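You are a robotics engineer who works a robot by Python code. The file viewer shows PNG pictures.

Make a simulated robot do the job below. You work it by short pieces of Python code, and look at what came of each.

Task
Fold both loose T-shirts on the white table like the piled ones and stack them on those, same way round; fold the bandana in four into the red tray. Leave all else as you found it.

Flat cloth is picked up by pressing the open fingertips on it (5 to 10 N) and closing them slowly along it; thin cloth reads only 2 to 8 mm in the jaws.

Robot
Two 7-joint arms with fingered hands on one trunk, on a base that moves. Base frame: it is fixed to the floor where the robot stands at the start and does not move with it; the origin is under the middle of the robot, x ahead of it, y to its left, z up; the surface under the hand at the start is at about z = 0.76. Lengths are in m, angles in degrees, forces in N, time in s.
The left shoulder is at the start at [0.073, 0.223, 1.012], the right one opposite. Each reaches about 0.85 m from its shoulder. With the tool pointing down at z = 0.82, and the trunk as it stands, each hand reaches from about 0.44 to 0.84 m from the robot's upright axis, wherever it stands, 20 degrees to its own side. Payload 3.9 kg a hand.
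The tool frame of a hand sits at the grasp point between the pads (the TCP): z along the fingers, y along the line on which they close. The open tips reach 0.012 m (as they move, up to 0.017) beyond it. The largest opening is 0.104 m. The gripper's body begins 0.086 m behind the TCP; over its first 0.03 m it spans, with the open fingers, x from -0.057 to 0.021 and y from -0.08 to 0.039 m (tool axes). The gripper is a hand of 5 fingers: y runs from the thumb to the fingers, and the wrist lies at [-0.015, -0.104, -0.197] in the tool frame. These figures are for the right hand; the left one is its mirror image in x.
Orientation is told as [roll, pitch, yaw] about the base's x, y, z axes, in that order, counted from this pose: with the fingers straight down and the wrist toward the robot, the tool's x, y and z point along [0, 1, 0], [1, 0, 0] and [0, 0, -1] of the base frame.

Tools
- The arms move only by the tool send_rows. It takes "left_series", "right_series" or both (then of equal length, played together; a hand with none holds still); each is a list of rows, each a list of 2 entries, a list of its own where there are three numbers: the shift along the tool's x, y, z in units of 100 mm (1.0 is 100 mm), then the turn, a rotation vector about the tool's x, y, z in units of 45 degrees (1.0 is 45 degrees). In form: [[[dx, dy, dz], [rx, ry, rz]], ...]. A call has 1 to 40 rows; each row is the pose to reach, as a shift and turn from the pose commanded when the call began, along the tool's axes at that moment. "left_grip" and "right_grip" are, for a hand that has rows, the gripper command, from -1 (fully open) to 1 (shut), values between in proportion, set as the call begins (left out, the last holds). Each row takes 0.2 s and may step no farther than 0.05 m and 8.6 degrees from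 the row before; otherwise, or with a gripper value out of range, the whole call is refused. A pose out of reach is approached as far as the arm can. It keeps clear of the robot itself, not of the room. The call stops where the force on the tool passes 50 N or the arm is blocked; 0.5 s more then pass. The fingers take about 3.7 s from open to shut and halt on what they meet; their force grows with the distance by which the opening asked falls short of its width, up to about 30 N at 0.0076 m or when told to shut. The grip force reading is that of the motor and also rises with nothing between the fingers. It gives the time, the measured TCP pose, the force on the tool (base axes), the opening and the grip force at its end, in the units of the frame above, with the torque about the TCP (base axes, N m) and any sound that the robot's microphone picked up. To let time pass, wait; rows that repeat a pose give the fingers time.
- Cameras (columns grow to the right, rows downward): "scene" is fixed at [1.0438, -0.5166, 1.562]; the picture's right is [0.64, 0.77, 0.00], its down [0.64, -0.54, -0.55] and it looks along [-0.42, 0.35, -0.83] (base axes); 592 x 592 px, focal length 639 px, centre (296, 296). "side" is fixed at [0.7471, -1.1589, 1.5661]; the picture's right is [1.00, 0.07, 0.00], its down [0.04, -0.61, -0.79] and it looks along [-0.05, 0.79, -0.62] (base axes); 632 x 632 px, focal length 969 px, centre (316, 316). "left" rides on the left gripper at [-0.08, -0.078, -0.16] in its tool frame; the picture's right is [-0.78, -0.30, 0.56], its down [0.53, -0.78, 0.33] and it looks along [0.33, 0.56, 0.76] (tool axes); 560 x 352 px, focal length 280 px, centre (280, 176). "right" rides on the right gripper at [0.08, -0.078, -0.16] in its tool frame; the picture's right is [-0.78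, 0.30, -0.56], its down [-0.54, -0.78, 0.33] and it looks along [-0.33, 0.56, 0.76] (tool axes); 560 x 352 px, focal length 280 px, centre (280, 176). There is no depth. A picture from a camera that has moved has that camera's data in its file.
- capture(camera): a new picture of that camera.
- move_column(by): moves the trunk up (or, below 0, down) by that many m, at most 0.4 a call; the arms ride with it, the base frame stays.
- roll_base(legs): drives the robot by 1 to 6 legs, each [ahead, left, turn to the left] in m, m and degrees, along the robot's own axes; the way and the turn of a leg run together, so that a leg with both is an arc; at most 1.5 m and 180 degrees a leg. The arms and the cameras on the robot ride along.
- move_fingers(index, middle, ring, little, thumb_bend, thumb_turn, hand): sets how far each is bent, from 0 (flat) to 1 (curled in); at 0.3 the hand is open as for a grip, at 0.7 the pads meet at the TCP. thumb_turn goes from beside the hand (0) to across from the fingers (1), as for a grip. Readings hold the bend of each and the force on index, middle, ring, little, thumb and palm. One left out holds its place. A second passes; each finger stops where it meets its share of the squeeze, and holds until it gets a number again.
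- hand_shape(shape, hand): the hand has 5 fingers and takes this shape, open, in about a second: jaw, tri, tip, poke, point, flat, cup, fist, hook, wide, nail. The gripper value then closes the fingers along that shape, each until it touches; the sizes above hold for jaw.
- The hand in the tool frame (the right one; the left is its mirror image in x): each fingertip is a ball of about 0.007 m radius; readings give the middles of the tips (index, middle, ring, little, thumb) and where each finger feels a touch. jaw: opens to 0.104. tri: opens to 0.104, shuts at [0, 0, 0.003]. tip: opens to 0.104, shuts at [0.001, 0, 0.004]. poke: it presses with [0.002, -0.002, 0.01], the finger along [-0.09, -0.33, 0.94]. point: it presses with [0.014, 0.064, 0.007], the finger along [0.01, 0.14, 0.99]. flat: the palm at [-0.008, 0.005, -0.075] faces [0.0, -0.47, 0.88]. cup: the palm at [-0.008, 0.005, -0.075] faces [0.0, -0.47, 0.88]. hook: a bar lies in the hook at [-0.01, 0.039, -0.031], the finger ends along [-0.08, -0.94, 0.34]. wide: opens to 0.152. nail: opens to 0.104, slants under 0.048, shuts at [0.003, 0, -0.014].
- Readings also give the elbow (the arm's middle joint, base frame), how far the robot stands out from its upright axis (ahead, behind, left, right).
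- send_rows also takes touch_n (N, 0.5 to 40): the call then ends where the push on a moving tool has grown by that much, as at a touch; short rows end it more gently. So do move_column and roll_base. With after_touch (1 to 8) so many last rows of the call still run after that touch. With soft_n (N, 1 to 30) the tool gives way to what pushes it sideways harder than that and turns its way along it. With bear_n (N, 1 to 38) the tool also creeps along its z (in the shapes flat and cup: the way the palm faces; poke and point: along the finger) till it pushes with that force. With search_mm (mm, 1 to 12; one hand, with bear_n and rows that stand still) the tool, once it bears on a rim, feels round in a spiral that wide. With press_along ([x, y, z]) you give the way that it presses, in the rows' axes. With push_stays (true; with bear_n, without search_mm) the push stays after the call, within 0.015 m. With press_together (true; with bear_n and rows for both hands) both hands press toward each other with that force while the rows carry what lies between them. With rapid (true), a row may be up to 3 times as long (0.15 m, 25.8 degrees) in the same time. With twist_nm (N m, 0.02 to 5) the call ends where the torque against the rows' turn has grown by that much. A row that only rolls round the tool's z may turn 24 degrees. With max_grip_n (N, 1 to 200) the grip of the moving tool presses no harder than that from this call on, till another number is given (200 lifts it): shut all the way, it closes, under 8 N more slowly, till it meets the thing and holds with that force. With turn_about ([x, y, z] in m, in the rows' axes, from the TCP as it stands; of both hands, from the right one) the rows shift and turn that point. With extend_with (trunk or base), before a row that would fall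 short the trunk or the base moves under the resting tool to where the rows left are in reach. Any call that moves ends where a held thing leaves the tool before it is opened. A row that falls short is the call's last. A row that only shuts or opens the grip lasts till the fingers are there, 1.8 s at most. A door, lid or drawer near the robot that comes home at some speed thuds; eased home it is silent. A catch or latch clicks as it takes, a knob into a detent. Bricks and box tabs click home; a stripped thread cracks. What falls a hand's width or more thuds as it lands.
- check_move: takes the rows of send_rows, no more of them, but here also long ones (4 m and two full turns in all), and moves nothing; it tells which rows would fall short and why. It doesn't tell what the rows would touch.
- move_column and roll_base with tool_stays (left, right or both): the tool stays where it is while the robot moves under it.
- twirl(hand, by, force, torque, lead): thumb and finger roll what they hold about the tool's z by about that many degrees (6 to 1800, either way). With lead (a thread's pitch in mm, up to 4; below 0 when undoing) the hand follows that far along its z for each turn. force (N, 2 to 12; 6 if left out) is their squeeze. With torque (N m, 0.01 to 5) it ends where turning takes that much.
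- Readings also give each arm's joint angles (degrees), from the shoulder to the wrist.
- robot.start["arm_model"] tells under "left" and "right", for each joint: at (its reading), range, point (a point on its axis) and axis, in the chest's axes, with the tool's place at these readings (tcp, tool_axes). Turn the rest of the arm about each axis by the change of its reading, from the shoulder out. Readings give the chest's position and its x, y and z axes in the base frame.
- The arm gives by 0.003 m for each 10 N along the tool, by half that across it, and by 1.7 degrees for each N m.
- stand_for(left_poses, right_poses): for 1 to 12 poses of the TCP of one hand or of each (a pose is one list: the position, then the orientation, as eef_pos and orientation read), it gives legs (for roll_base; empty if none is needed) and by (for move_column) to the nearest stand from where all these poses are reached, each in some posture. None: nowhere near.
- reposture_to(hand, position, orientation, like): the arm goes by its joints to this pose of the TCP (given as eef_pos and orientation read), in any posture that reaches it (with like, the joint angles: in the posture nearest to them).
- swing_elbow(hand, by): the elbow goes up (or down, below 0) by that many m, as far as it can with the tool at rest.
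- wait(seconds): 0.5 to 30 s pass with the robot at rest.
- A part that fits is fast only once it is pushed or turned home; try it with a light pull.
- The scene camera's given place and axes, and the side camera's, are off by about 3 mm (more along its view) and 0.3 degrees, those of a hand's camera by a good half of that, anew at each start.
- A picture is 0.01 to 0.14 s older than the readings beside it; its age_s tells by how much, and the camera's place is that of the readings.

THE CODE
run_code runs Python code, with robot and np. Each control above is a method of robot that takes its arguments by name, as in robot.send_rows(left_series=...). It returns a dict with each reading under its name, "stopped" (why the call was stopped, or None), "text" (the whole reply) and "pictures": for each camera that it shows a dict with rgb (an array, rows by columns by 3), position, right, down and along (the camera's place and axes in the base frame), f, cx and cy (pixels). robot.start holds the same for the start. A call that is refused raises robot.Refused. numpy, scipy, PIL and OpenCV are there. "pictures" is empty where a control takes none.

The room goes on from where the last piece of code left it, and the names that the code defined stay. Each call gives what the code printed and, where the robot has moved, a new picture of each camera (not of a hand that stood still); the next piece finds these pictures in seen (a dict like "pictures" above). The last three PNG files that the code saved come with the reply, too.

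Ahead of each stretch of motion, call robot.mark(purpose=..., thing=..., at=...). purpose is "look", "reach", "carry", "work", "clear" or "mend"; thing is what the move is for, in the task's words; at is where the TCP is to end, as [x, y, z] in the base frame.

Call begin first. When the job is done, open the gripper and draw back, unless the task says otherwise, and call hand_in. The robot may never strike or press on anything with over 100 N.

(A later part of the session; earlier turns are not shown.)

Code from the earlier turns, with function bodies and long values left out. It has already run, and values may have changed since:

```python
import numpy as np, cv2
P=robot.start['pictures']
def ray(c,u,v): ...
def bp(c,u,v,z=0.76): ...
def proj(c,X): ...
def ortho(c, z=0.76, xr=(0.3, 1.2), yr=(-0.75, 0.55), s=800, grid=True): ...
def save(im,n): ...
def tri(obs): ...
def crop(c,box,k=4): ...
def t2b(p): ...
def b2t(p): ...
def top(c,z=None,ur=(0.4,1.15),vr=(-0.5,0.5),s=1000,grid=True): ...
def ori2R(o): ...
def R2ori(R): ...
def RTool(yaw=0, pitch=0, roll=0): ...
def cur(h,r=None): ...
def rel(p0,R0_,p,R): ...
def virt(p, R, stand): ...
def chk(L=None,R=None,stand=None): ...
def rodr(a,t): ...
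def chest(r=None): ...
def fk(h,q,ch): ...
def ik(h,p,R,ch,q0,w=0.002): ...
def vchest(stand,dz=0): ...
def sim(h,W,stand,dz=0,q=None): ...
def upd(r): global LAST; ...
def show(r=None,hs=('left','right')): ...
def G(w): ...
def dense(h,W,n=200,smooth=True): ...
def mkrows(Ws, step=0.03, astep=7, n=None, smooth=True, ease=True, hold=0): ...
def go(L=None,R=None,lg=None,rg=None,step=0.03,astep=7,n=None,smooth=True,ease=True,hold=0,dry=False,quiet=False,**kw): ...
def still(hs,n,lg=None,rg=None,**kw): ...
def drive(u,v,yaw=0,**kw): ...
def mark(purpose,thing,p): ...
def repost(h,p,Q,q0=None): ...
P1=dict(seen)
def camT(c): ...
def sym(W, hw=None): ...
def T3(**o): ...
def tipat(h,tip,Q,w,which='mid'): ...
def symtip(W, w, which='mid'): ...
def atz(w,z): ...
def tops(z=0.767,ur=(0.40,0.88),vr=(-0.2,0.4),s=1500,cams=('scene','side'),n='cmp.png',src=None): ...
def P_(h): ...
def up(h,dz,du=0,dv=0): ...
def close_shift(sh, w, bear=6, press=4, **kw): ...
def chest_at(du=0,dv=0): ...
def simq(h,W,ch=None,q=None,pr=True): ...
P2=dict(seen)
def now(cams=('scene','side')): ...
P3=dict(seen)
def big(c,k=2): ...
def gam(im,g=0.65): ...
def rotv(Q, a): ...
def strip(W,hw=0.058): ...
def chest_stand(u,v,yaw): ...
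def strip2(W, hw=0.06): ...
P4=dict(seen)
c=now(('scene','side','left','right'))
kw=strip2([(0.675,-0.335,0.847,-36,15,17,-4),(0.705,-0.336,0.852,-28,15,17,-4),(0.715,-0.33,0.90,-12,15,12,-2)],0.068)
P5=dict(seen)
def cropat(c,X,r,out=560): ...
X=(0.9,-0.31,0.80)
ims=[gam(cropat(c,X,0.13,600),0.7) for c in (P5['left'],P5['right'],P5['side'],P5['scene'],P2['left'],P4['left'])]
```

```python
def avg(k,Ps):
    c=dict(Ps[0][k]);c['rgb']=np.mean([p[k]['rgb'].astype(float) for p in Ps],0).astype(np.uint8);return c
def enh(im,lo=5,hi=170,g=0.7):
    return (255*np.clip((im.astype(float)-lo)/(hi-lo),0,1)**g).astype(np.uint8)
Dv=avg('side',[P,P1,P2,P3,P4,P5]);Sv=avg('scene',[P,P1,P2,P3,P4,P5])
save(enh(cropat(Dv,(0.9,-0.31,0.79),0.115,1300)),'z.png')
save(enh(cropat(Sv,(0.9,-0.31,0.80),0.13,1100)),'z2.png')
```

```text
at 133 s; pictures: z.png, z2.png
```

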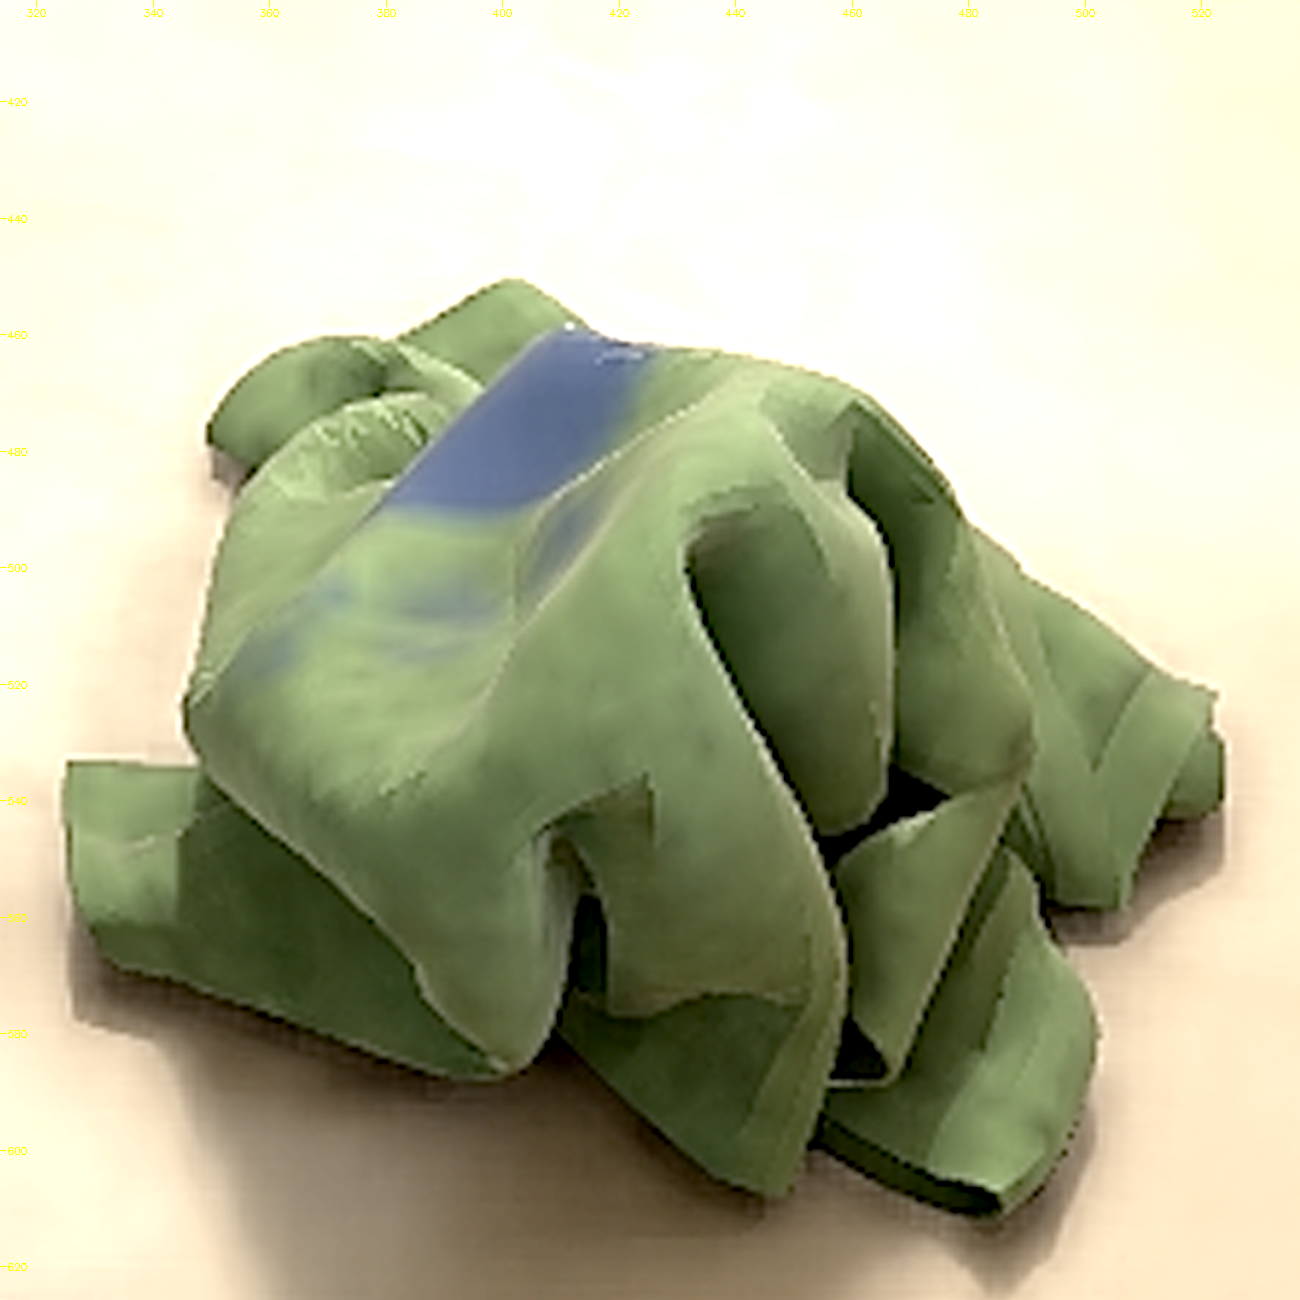

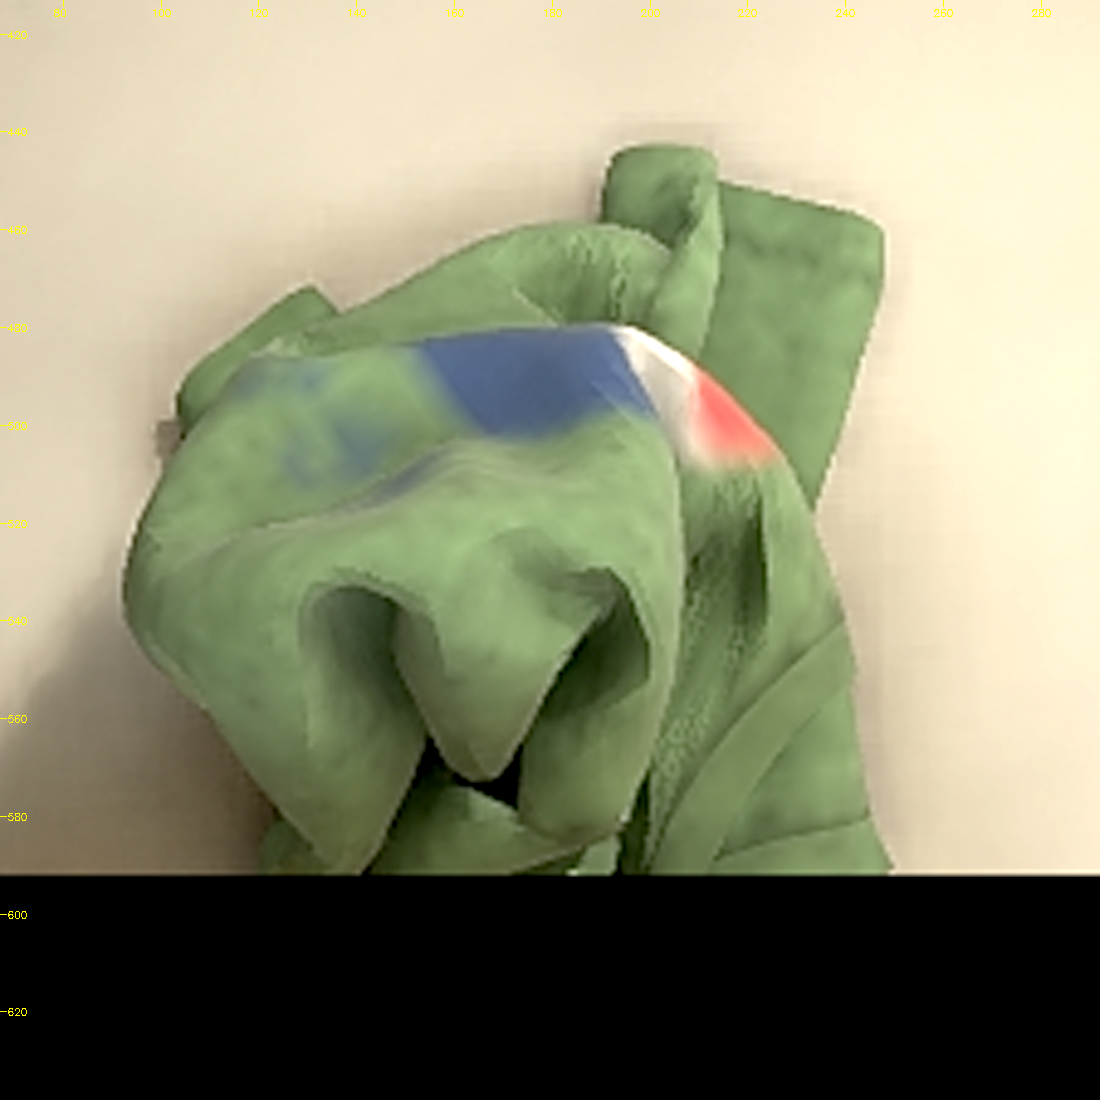

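```python
ims=[enh(top(c,0.767,(0.77,0.95),(-0.33,-0.15),3300),5,220) for c in (Sv,P2['left'],P5['right'])]
save(np.hstack(ims),'cmp.png')
print(tri([(camT(Sv),218,498),(camT(P2['left']),163,68)]))
```

```text
(array([ 0.89482257, -0.25728234,  0.80617541]), [[0.9, 0.5], [0.2, -1.0]])
at 133 s; pictures: cmp.png
```

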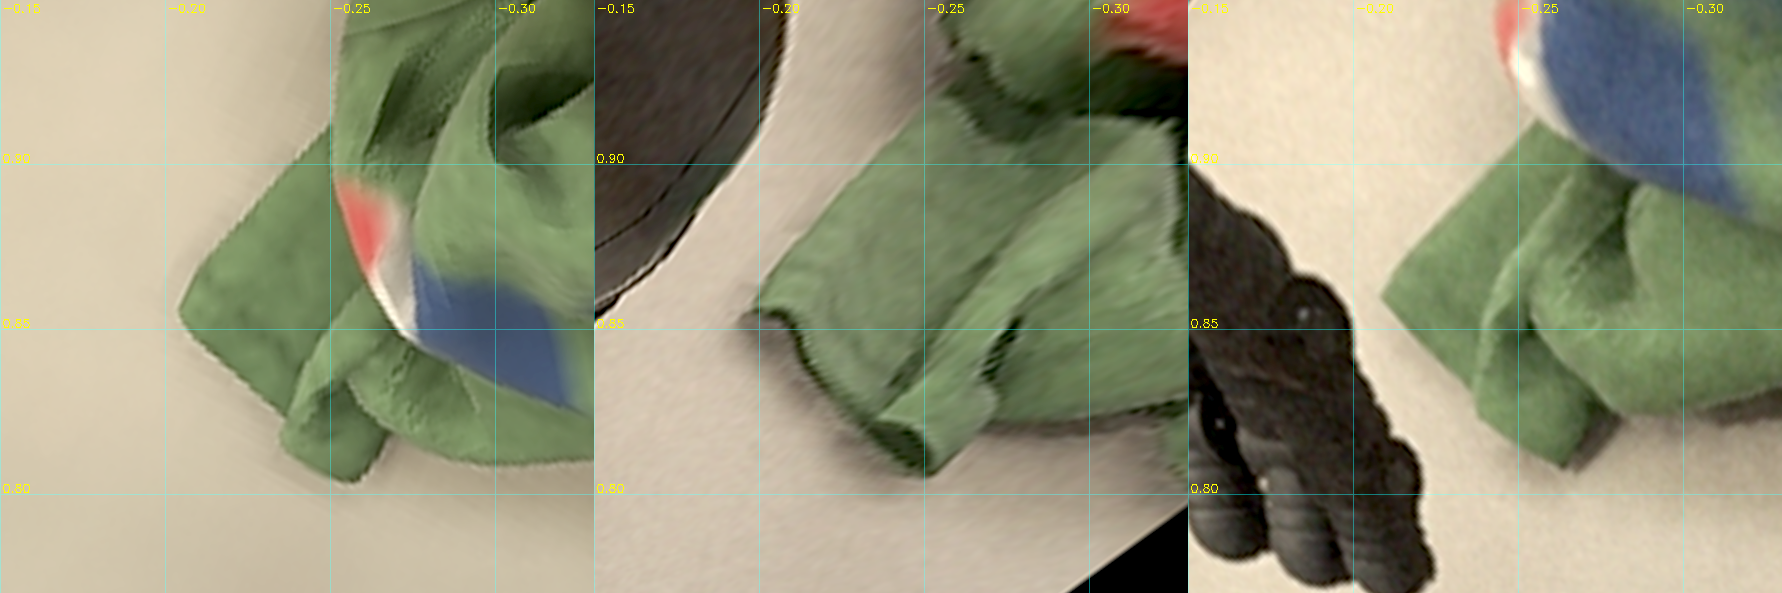

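```python
mark('reach','green T-shirt cuff',(0.862,-0.225,0.773))
Q=RTool(-30,0,0)
go(L=[((0.77,-0.215,0.87),RTool(-26,0,-4)),((0.835,-0.21,0.805),Q),((0.858,-0.223,0.785),Q),((0.862,-0.225,0.776),Q)],lg=G(0.03),step=0.025)
```

```text
t 135.8 stopped None base [ 0.113 -0.212] -7.5 chest z 1.0948
  left [ 0.8621 -0.2245  0.7764] ori [  0.1   0.1 -29.9] F [-0.4  0.   0.5] w 0.0286 gf 0.2 ff [0.0, 0.0, 0.0, 0.0, 0.0, 0.2] q [ 84   4 -77  24  76 -46  -4]
  > left joints allow a turn about the tool's z of: [0.0, -40.0]
at 136 s; pictures: scene, left, side
```

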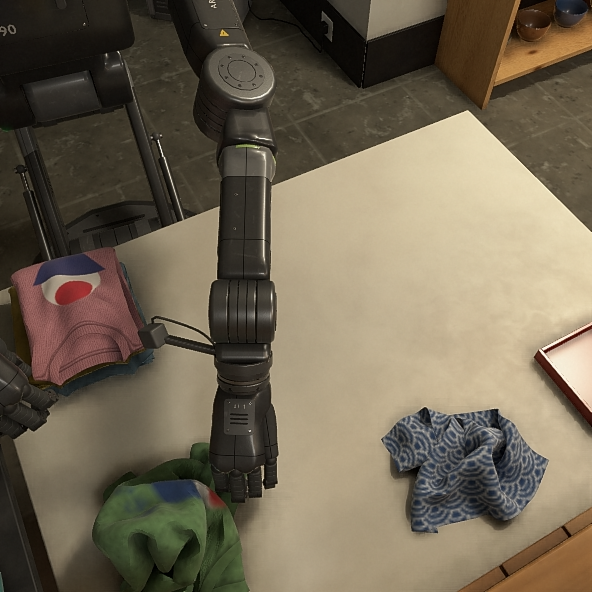

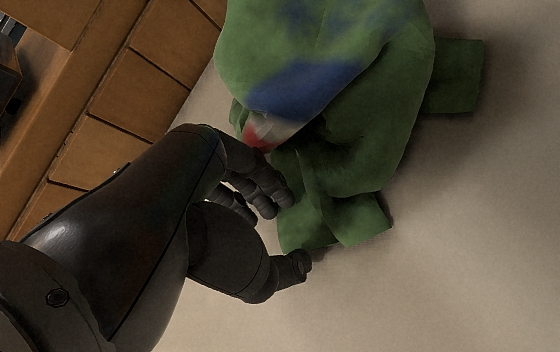

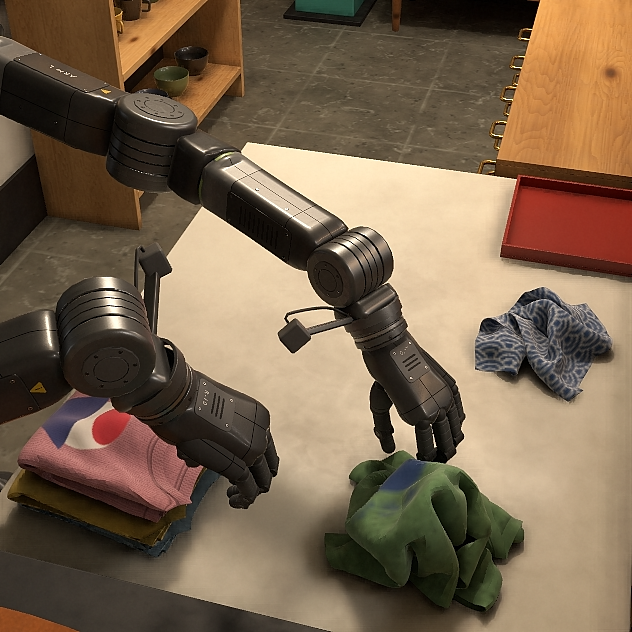

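```python
close_shift({'left':[0.003,-0.002,0]},0.03,press=3)
mark('carry','green T-shirt to the free part of the table',(0.76,-0.05,1.27))
go(L=[((0.845,-0.19,0.81),RTool(-30,3)),((0.82,-0.14,0.92),RTool(-30,10))],step=0.025)
```

```text
pressed [([0.8624, -0.2253, 0.7728], 4.3)]
t 140.1 stopped None base [ 0.113 -0.212] -7.5 chest z 1.0948
  left [ 0.8655 -0.2274  0.7733] ori [ -0.1   0.  -30. ] F [-1.3  1.1  5.7] w 0.0 gf 29.9 ff [0.0, 0.0, 0.0, 0.0, 0.0, 0.0] q [ 84  -1 -74  14  78 -45 -11]
  > left joints allow a turn about the tool's z of: [0.0, 0.0]
t 142.9 stopped None base [ 0.113 -0.212] -7.5 chest z 1.095
  left [ 0.8187 -0.1396  0.9187] ori [ -0.  -10.1 -30. ] F [ 0.1 -0.1 -0.1] w 0.0 gf 30.1 ff [0.1, 0.1, 0.0, 0.0, 0.0, 0.1] q [ 89  36 -76  75  67 -52  19]
  > left joints allow a turn about the tool's z of: [60.0, -110.0]
at 143 s; pictures: scene, left, side
```

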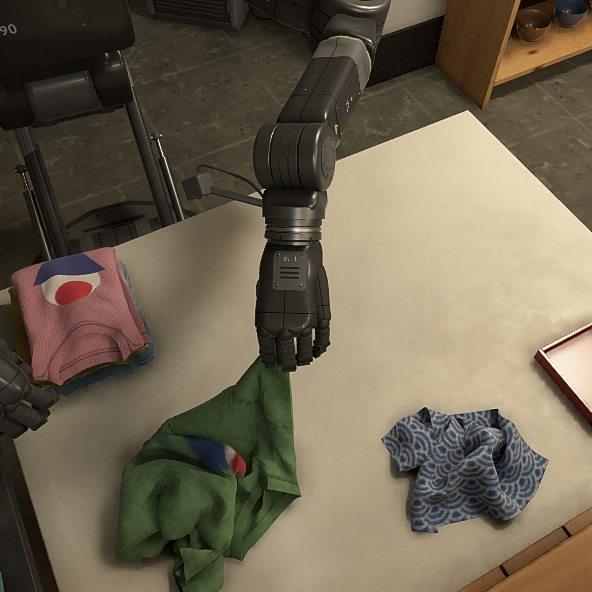

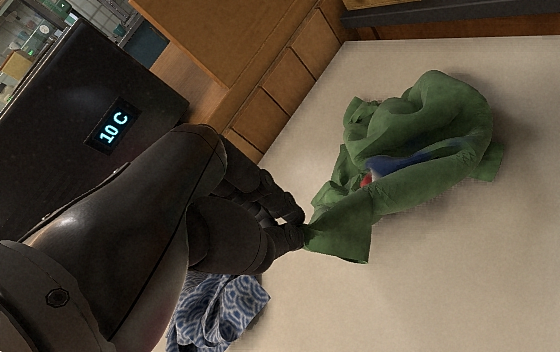

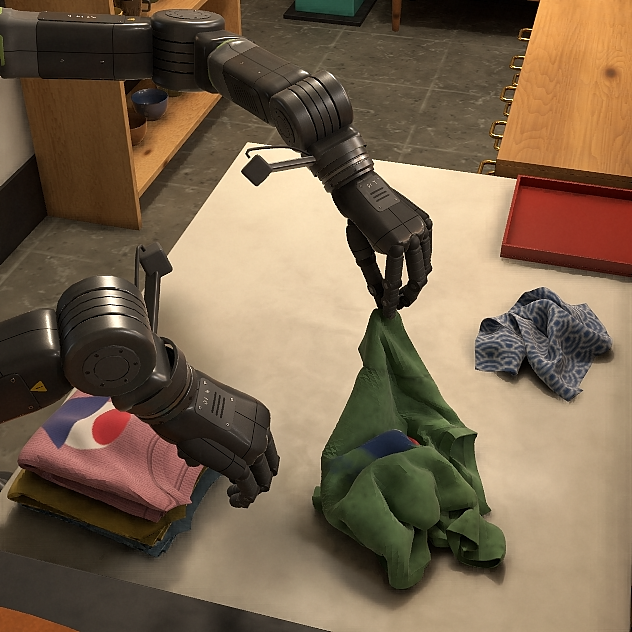

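```python
go(L=[((0.80,-0.09,1.08),RTool(-30,18)),((0.76,-0.02,1.28),RTool(-30,28))],R=[((0.68,-0.40,0.93),RTool(15,-5,8)),((0.63,-0.40,0.96),RTool(20,0,0))],step=0.03)
```

```text
t 146.5 stopped None base [ 0.113 -0.212] -7.5 chest z 1.0943
  left [ 0.761  -0.0201  1.2798] ori [  0.  -27.8 -30. ] F [-0.3  0.1 -0.3] w 0.0 gf 29.7 ff [0.1, 0.0, 0.0, 0.0, 0.1, 0.1] q [119  47 -62  72  85 -72   6]
  right [ 0.6302 -0.3994  0.9594] ori [-0.1 -0.4 19.7] F [0.2 0.2 0. ] w 0.0277 gf 0.0 ff [0.0, 0.0, 0.0, 0.0, 0.0, 0.0] q [ 89  41 -67 105  67 -78  34]
  > left joints allow a turn about the tool's z of: [50.0, -120.0]
  > right joints allow a turn about the tool's z of: [170.0, -140.0]
at 146 s; pictures: scene, right, left, side
```

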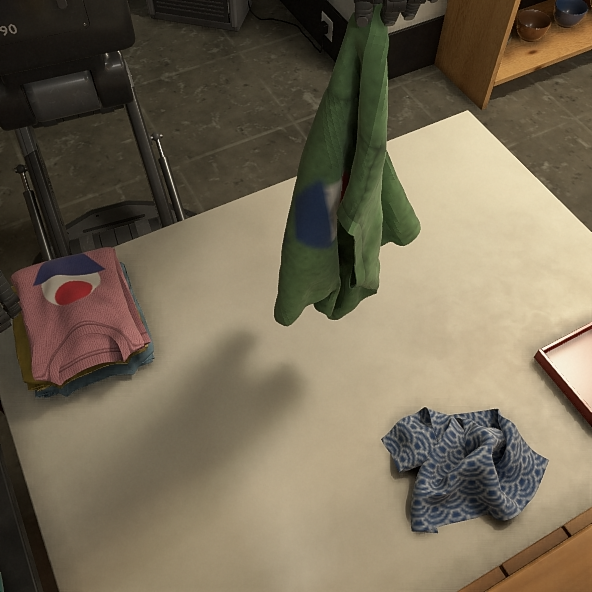

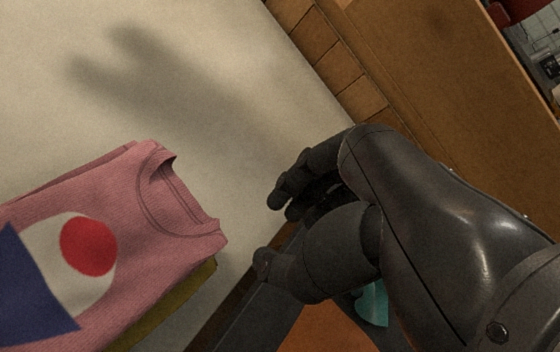

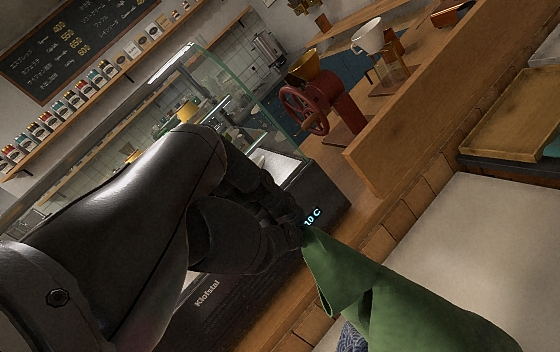

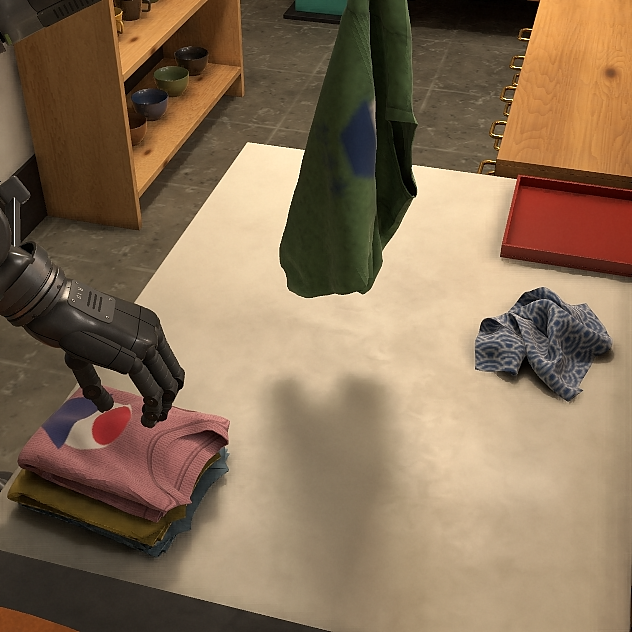

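```python
seen.update(now(('scene','side')))
X=(0.76,-0.02,1.0)
save(np.hstack([enh(cropat(seen['scene'],X,0.17,900),5,150),enh(cropat(seen['side'],X,0.17,900),5,130)]),'z.png')
T3(scene=(283,324),side=(293,293));T3(scene=(350,306),side=(368,290));T3(scene=(378,291),side=(415,197));T3(scene=(343,207),side=(416,123));T3(scene=(315,215),side=(359,142))
```

```text
[ 0.714 -0.088  0.856] [[-6.3, -20.1], [18.3, 13.9]]
[0.757 0.002 0.832] [[1.1, 5.3], [-4.2, -3.8]]
[ 0.82  -0.015  0.982] [[-0.8, -3.2], [2.3, 2.0]]
[ 0.811 -0.059  1.11 ] [[2.2, 14.0], [-8.0, -9.6]]
[ 0.761 -0.063  1.07 ] [[-0.2, -1.0], [0.6, 0.7]]
at 149 s; pictures: z.png
```

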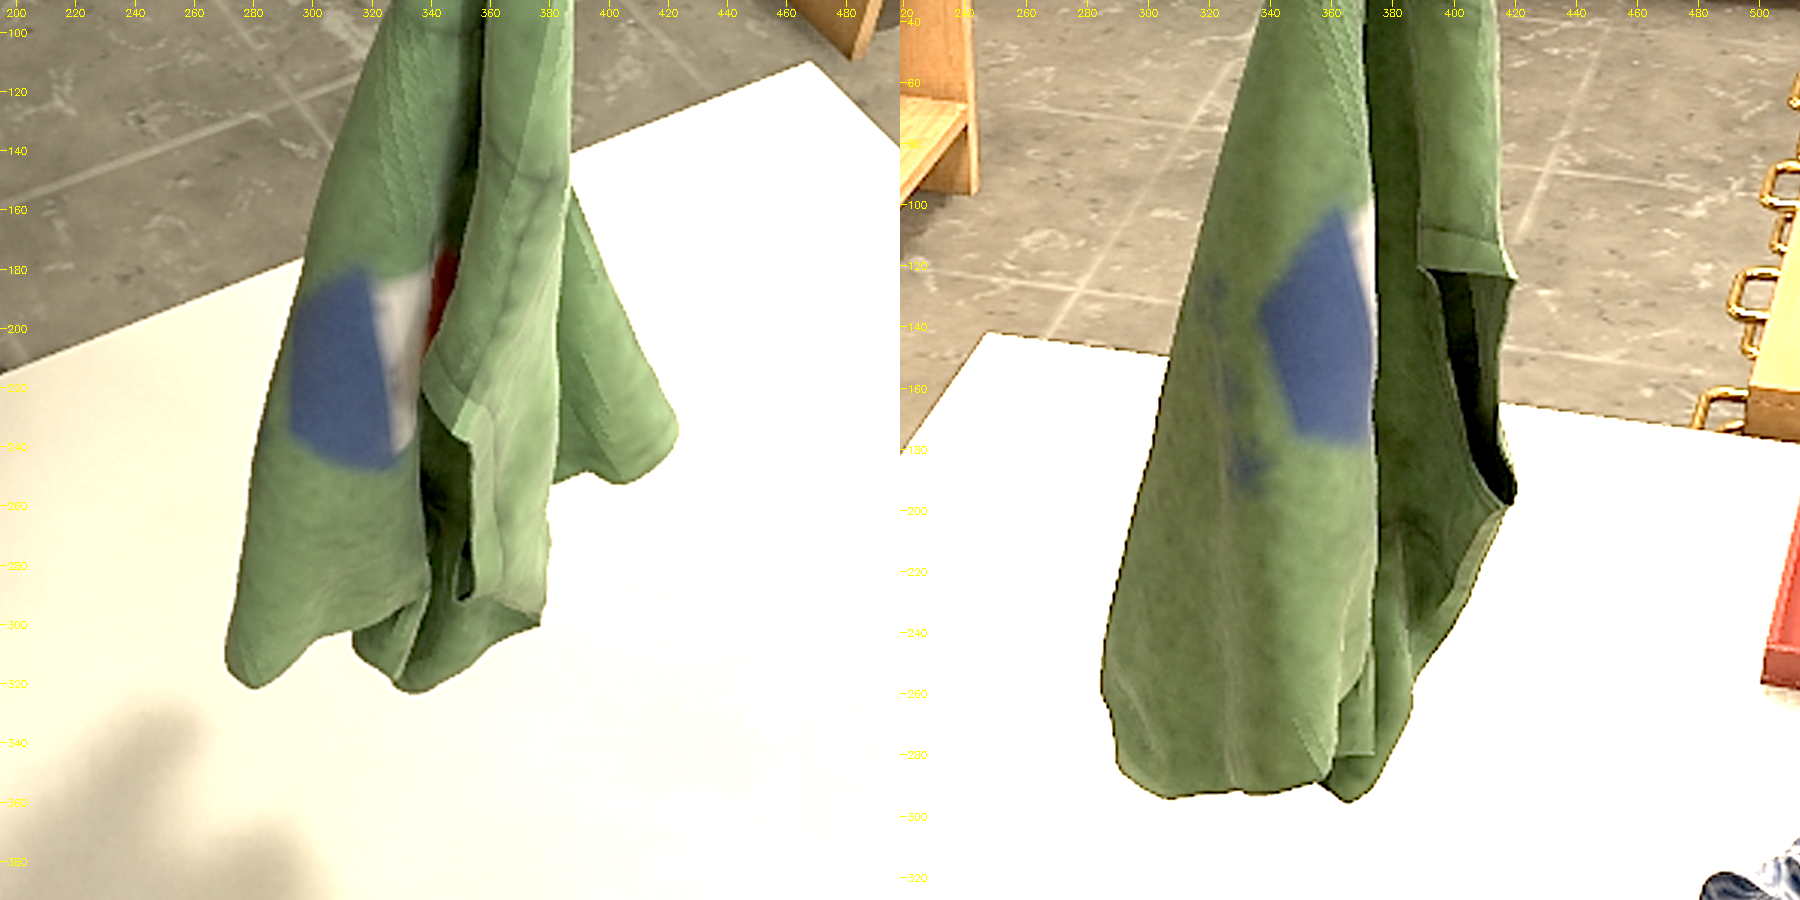

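```python
T3(scene=(352,238),side=(420,124));T3(scene=(337,219),side=(389,121));T3(scene=(350,291),side=(418,197));T3(scene=(377,299),side=(386,258));T3(scene=(377,299),side=(402,228));T3(scene=(335,322),side=(366,295));T3(scene=(280,320),side=(325,292))
save(np.hstack([enh(cropat(seen['scene'],(0.78,-0.01,0.92),0.1,900),5,150),enh(cropat(seen['side'],(0.78,-0.01,0.92),0.1,900),5,110)]),'z.png')
```

```text
[ 0.824 -0.059  1.099] [[-0.0, -0.0], [0.0, -0.0]]
[ 0.793 -0.057  1.096] [[-0.5, -2.4], [1.5, 1.6]]
[ 0.827 -0.055  1.01 ] [[0.2, 1.0], [-0.7, -0.7]]
[0.777 0.027 0.865] [[0.5, 2.3], [-1.8, -1.6]]
[0.803 0.002 0.927] [[-0.3, -1.4], [1.1, 0.9]]
[ 0.767 -0.029  0.843] [[0.0, 0.1], [-0.1, -0.1]]
[ 0.742 -0.1    0.884] [[-2.1, -7.9], [6.7, 5.6]]
at 149 s; pictures: z.png
```

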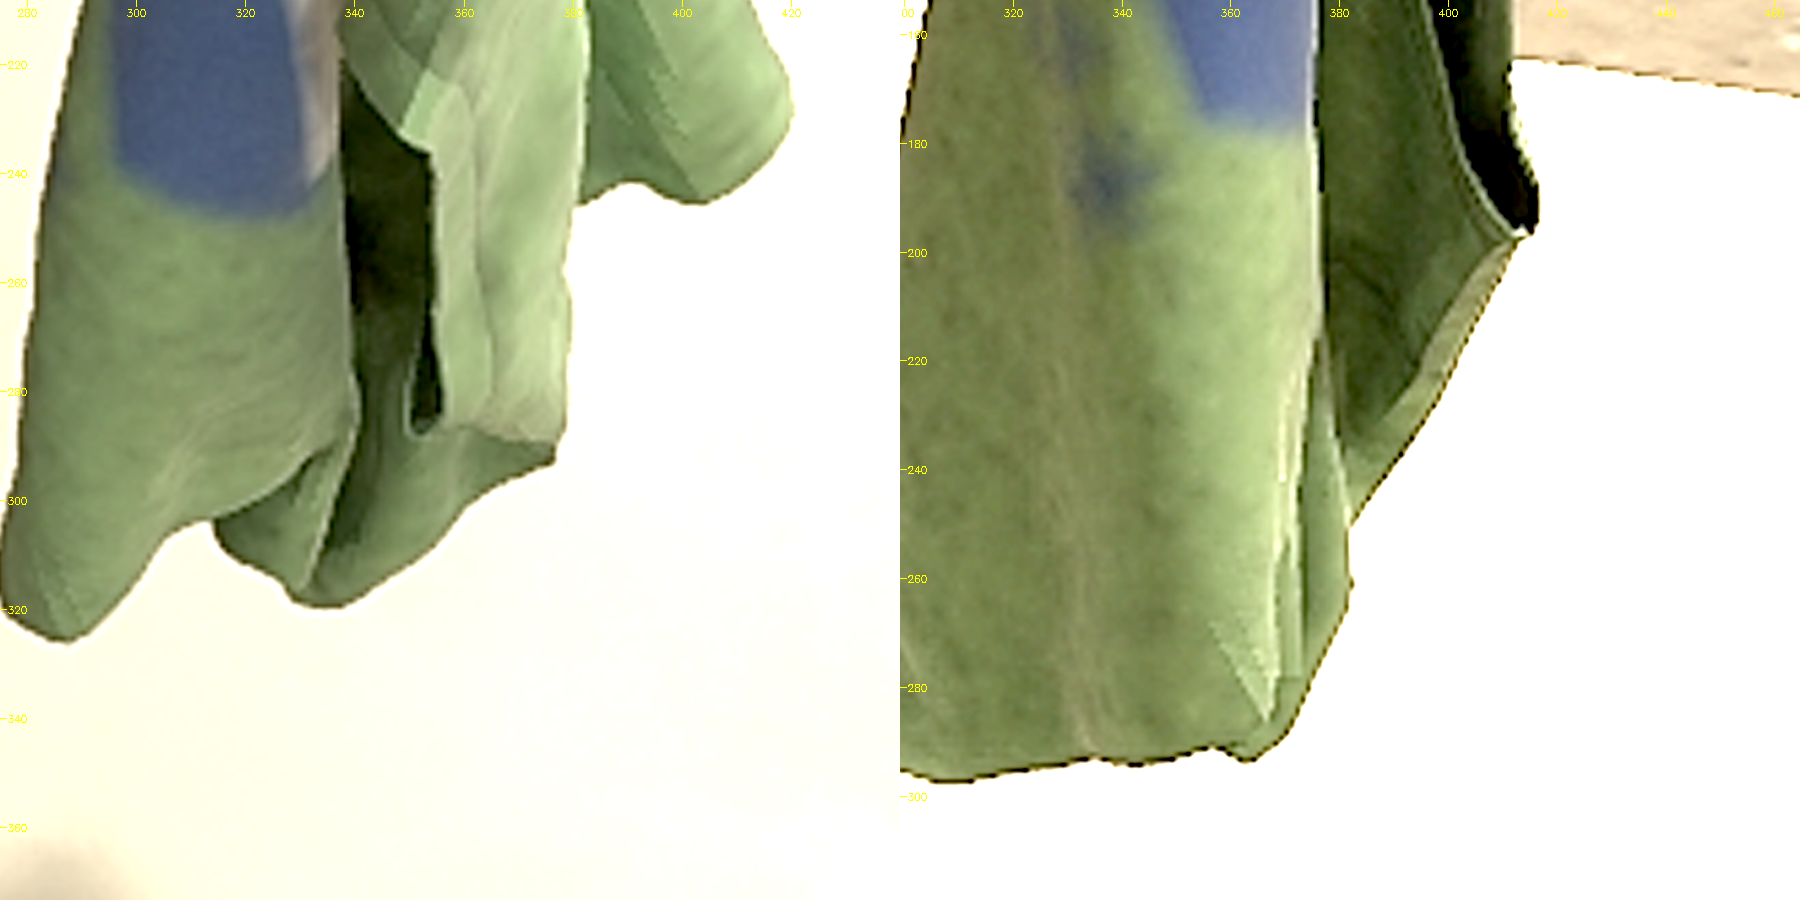

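```python
drive(0.05,0.07,0)
mark('reach','green T-shirt shoulder',(0.70,0.17,0.92))
L=[((0.66,0.22,1.245),RTool(-72,25))];R=[((0.63,-0.02,0.96),RTool(5,0,40)),((0.68,0.04,0.955),RTool(0,0,65))]
L=[((0.665,0.28,1.265),RTool(-48,27))]+L
simq('left',L);simq('right',R)
go(L=L,R=R,rg=G(0.04),step=0.015,astep=5)
```

```text
t 151.0 stopped None base [0.048 0.062] -0.1 chest z 1.0943
  left [0.665  0.3448 1.2798] ori [ -0.1 -27.9 -22.3] F [-0.3 -0.1 -0.7] w 0.0 gf 29.1 ff [0.1, 0.0, 0.0, 0.0, 0.0, 0.0] q [119  47 -62  72  85 -72   6]
  right [ 0.5857 -0.0491  0.9599] ori [-0.2 -0.4 27.3] F [0.3 0.6 0.2] w 0.0277 gf 0.1 ff [0.1, 0.1, 0.0, 0.0, 0.0, 0.1] q [ 89  41 -67 105  67 -78  34]
left [0.665 0.28  1.265] [114  38 -55  58 102 -77 -20] err 0.000 0.0 elbow [0.35 0.48 1.18] wrist [0.55 0.43 1.39]
left [0.66  0.22  1.245] [115  24 -53  36 114 -90 -45] err 0.000 0.0 elbow [0.38 0.41 1.2 ] wrist [0.62 0.39 1.38]
right [ 0.63 -0.02  0.96] [ 75  43 -57  97  74 -57  57] err 0.000 0.0 elbow [ 0.33 -0.37  1.01] wrist [ 0.54 -0.17  1.1 ]
right [0.68  0.04  0.955] [ 65  33 -51  86  78 -37  57] err 0.000 0.0 elbow [ 0.34 -0.32  0.95] wrist [ 0.58 -0.15  1.02]
t 154.9 stopped None base [0.048 0.062] -0.1 chest z 1.0934
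  left [0.6608 0.2183 1.2452] ori [  0.1 -24.8 -71.8] F [-0.3  0.  -0.3] w 0.0 gf 29.7 ff [0.1, 0.1, 0.0, 0.1, 0.1, 0.0] q [114  24 -50  37 111 -91 -44]
  right [0.6803 0.0384 0.9549] ori [65.   0.  -0.1] F [ 1.4  1.9 -0.4] w 0.0404 gf 0.0 ff [0.0, 0.1, 0.0, 0.0, 0.0, 0.0] q [ 65  33 -52  86  77 -37  59]
  > left joints allow a turn about the tool's z of: [10.0, -150.0]
  > right joints allow a turn about the tool's z of: [110.0, -90.0]
at 155 s; pictures: scene, right, left, side
```

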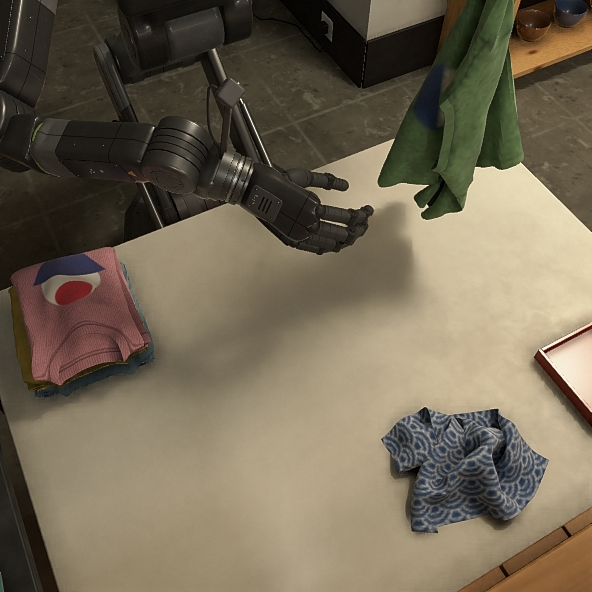

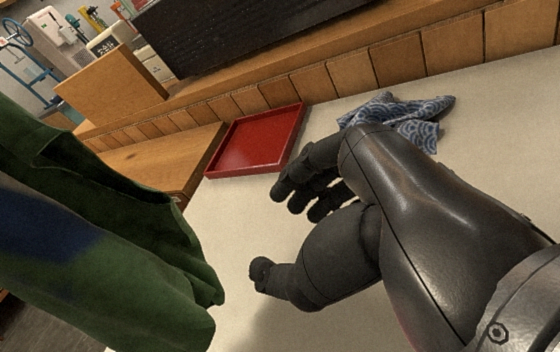

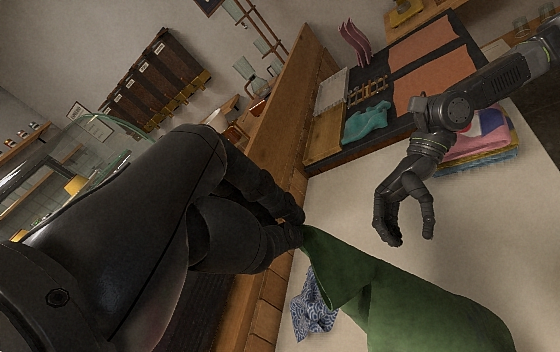

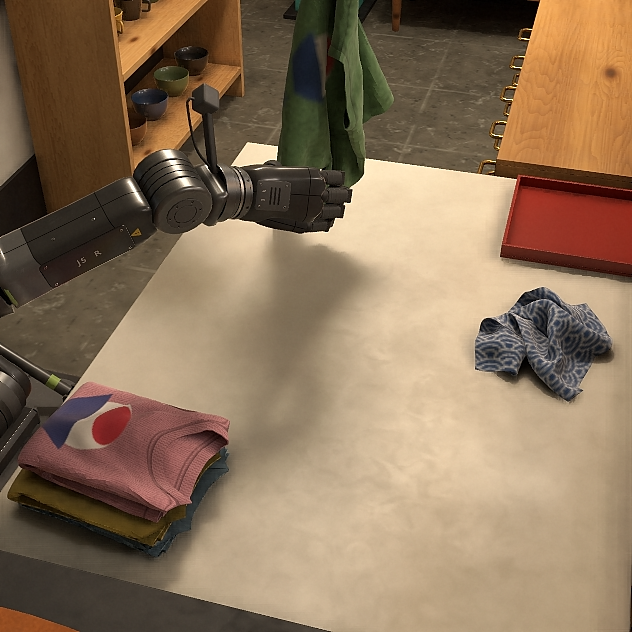

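```python
upd(robot.wait(seconds=2))
C=now(('scene','side','right'))
X=(0.69,0.18,0.95)
save(np.hstack([enh(cropat(C['scene'],X,0.15,620),5,150),enh(cropat(C['side'],X,0.15,620),5,130),enh(cropat(C['right'],X,0.15,620),3,110)]),'z.png')
def T3(src=None,**o):
    src=seen if src is None else src
    X,e=tri([(camT(src[k]),*uv) for k,uv in o.items()]);print(np.round(X,3),e);return X
```

```text
at 159 s; pictures: scene, side, z.png
```

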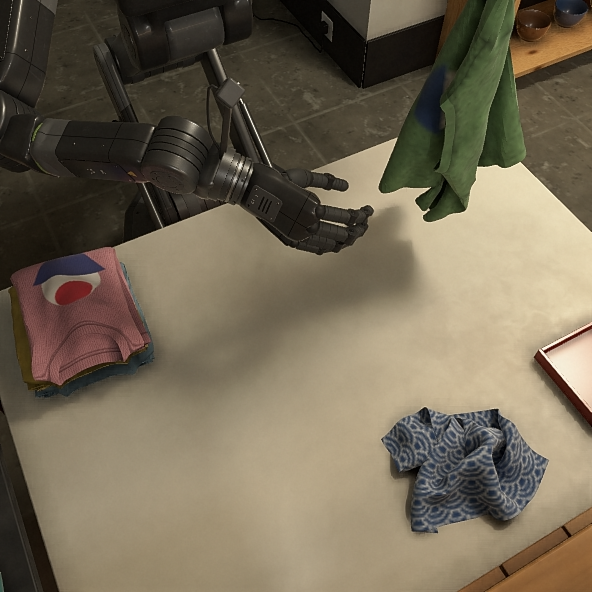

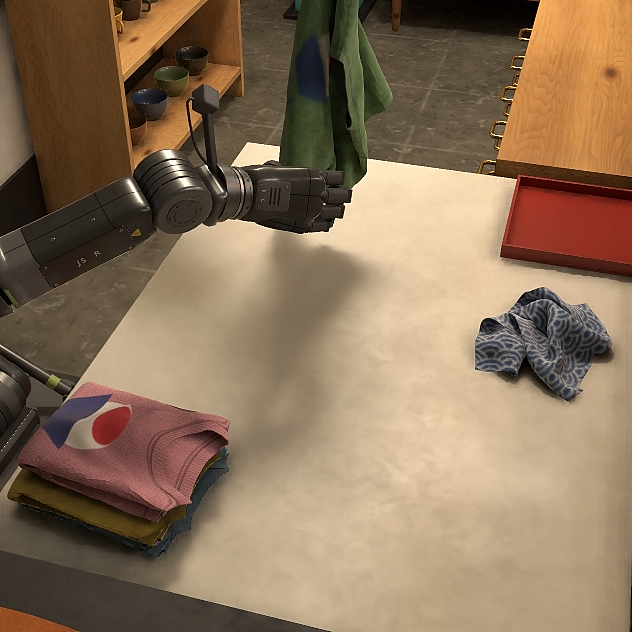

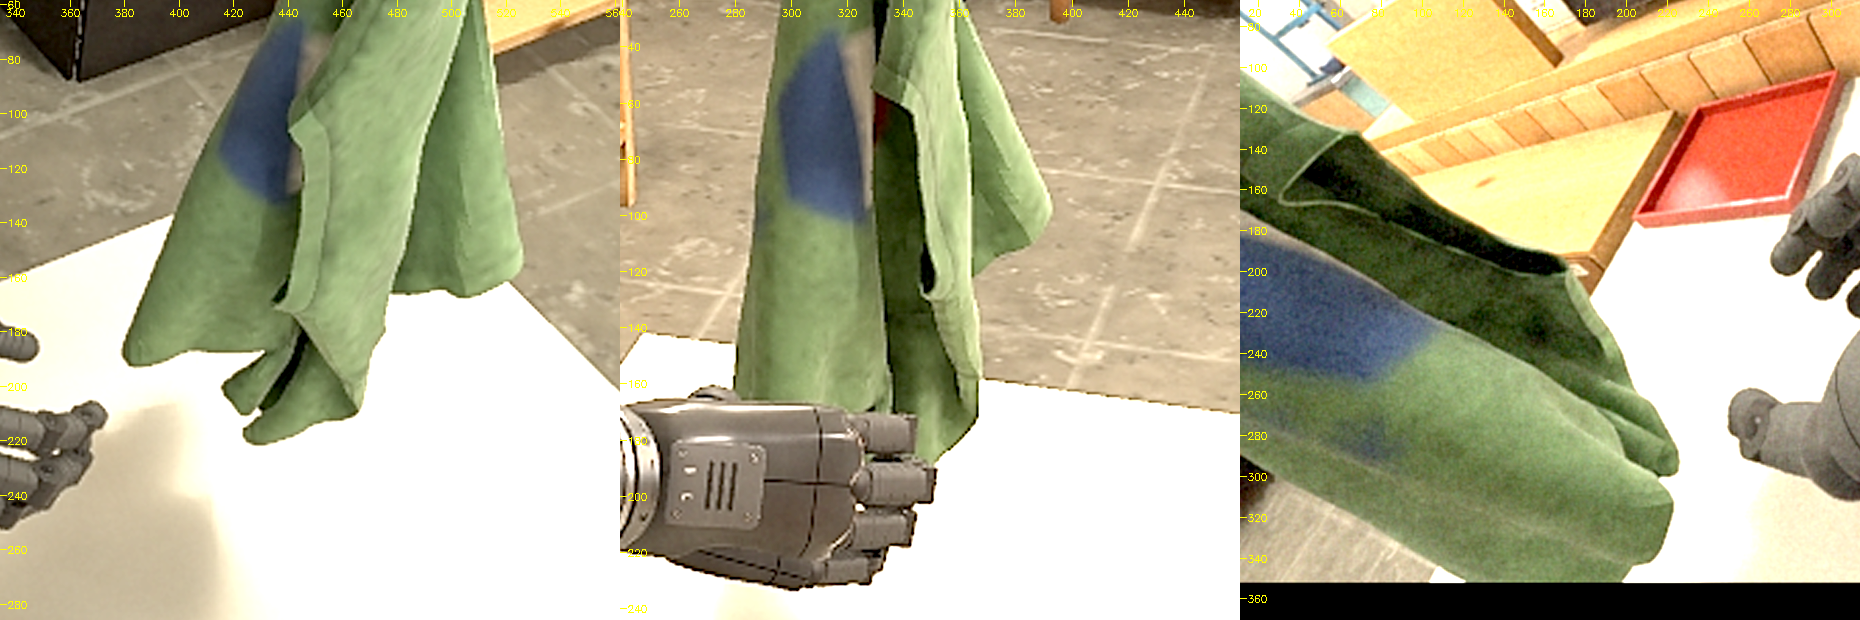

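```python
T3(C,scene=(435,171),side=(348,128),right=(171,199))
T3(C,scene=(448,99),side=(344,63),right=(67,131))
T3(C,scene=(466,207),side=(366,172))
T3(C,scene=(466,207),side=(366,172),right=(203,255))
T3(C,scene=(455,190),side=(358,147),right=(191,232))
T3(C,scene=(424,217),right=(224,297))
T3(C,scene=(414,114),side=(295,64),right=(24,249))
T3(C,scene=(437,134),side=(327,103),right=(107,230))
```

```text
[0.697 0.149 0.973] [[-0.7, -0.1], [0.8, 1.2], [-2.3, -0.3]]
[0.687 0.153 1.066] [[-1.1, 7.6], [-0.5, -3.1], [-9.0, 0.3]]
[0.705 0.22  0.873] [[0.2, 1.1], [-0.8, -0.8]]
[0.699 0.226 0.859] [[-0.8, 3.0], [-4.1, 4.8], [-7.3, -5.4]]
[0.699 0.191 0.917] [[-1.5, 1.0], [-0.9, 5.7], [-8.2, -4.2]]
[0.658 0.188 0.82 ] [[-0.9, 1.3], [-2.0, -0.1]]
[0.624 0.156 1.034] [[0.7, -16.8], [2.3, 13.5], [8.7, -10.6]]
[0.656 0.179 0.99 ] [[0.9, -0.3], [-1.5, 1.0], [0.1, -1.9]]
at 159 s; pictures: none, as the robot has not moved
```

```python
Q=RTool(12,0,99)
R=[((0.71,0.11,0.935),Q),((0.706,0.16,0.933),Q),((0.702,0.203,0.938),Q)]
simq('right',R)
go(R=R,step=0.018)
C=now(('scene','side','right'))
X=(0.70,0.2,0.94)
save(np.hstack([enh(cropat(C['scene'],X,0.12,620),5,150),enh(cropat(C['side'],X,0.12,620),5,130),enh(cropat(C['right'],X,0.08,620),3,110)]),'z.png')
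```

```text
right [0.71  0.11  0.935] [ 56   2 -19  47 112 -52   5] err 0.000 0.0 elbow [ 0.35 -0.16  0.89] wrist [ 0.65 -0.1   0.89]
right [0.706 0.16  0.933] [ 57  -2 -24  45 114 -47   2] err 0.000 0.0 elbow [ 0.35 -0.14  0.89] wrist [ 0.64 -0.05  0.89]
right [0.702 0.203 0.938] [ 59  -5 -29  43 118 -42   0] err 0.000 0.0 elbow [ 0.36 -0.12  0.9 ] wrist [ 0.64 -0.01  0.89]
t 163.0 stopped None base [0.048 0.062] -0.1 chest z 1.0946
  right [0.7008 0.2037 0.9396] ori [99.   0.3 12. ] F [ 0.8  3.  -1. ] w 0.0404 gf 0.1 ff [0.0, 0.0, 0.0, 0.0, 0.1, 0.0] q [ 60  -2 -37  44 128 -38  -1]
  > right joints allow a turn about the tool's z of: [70.0, -20.0]
at 163 s; pictures: scene, right, side, z.png
```

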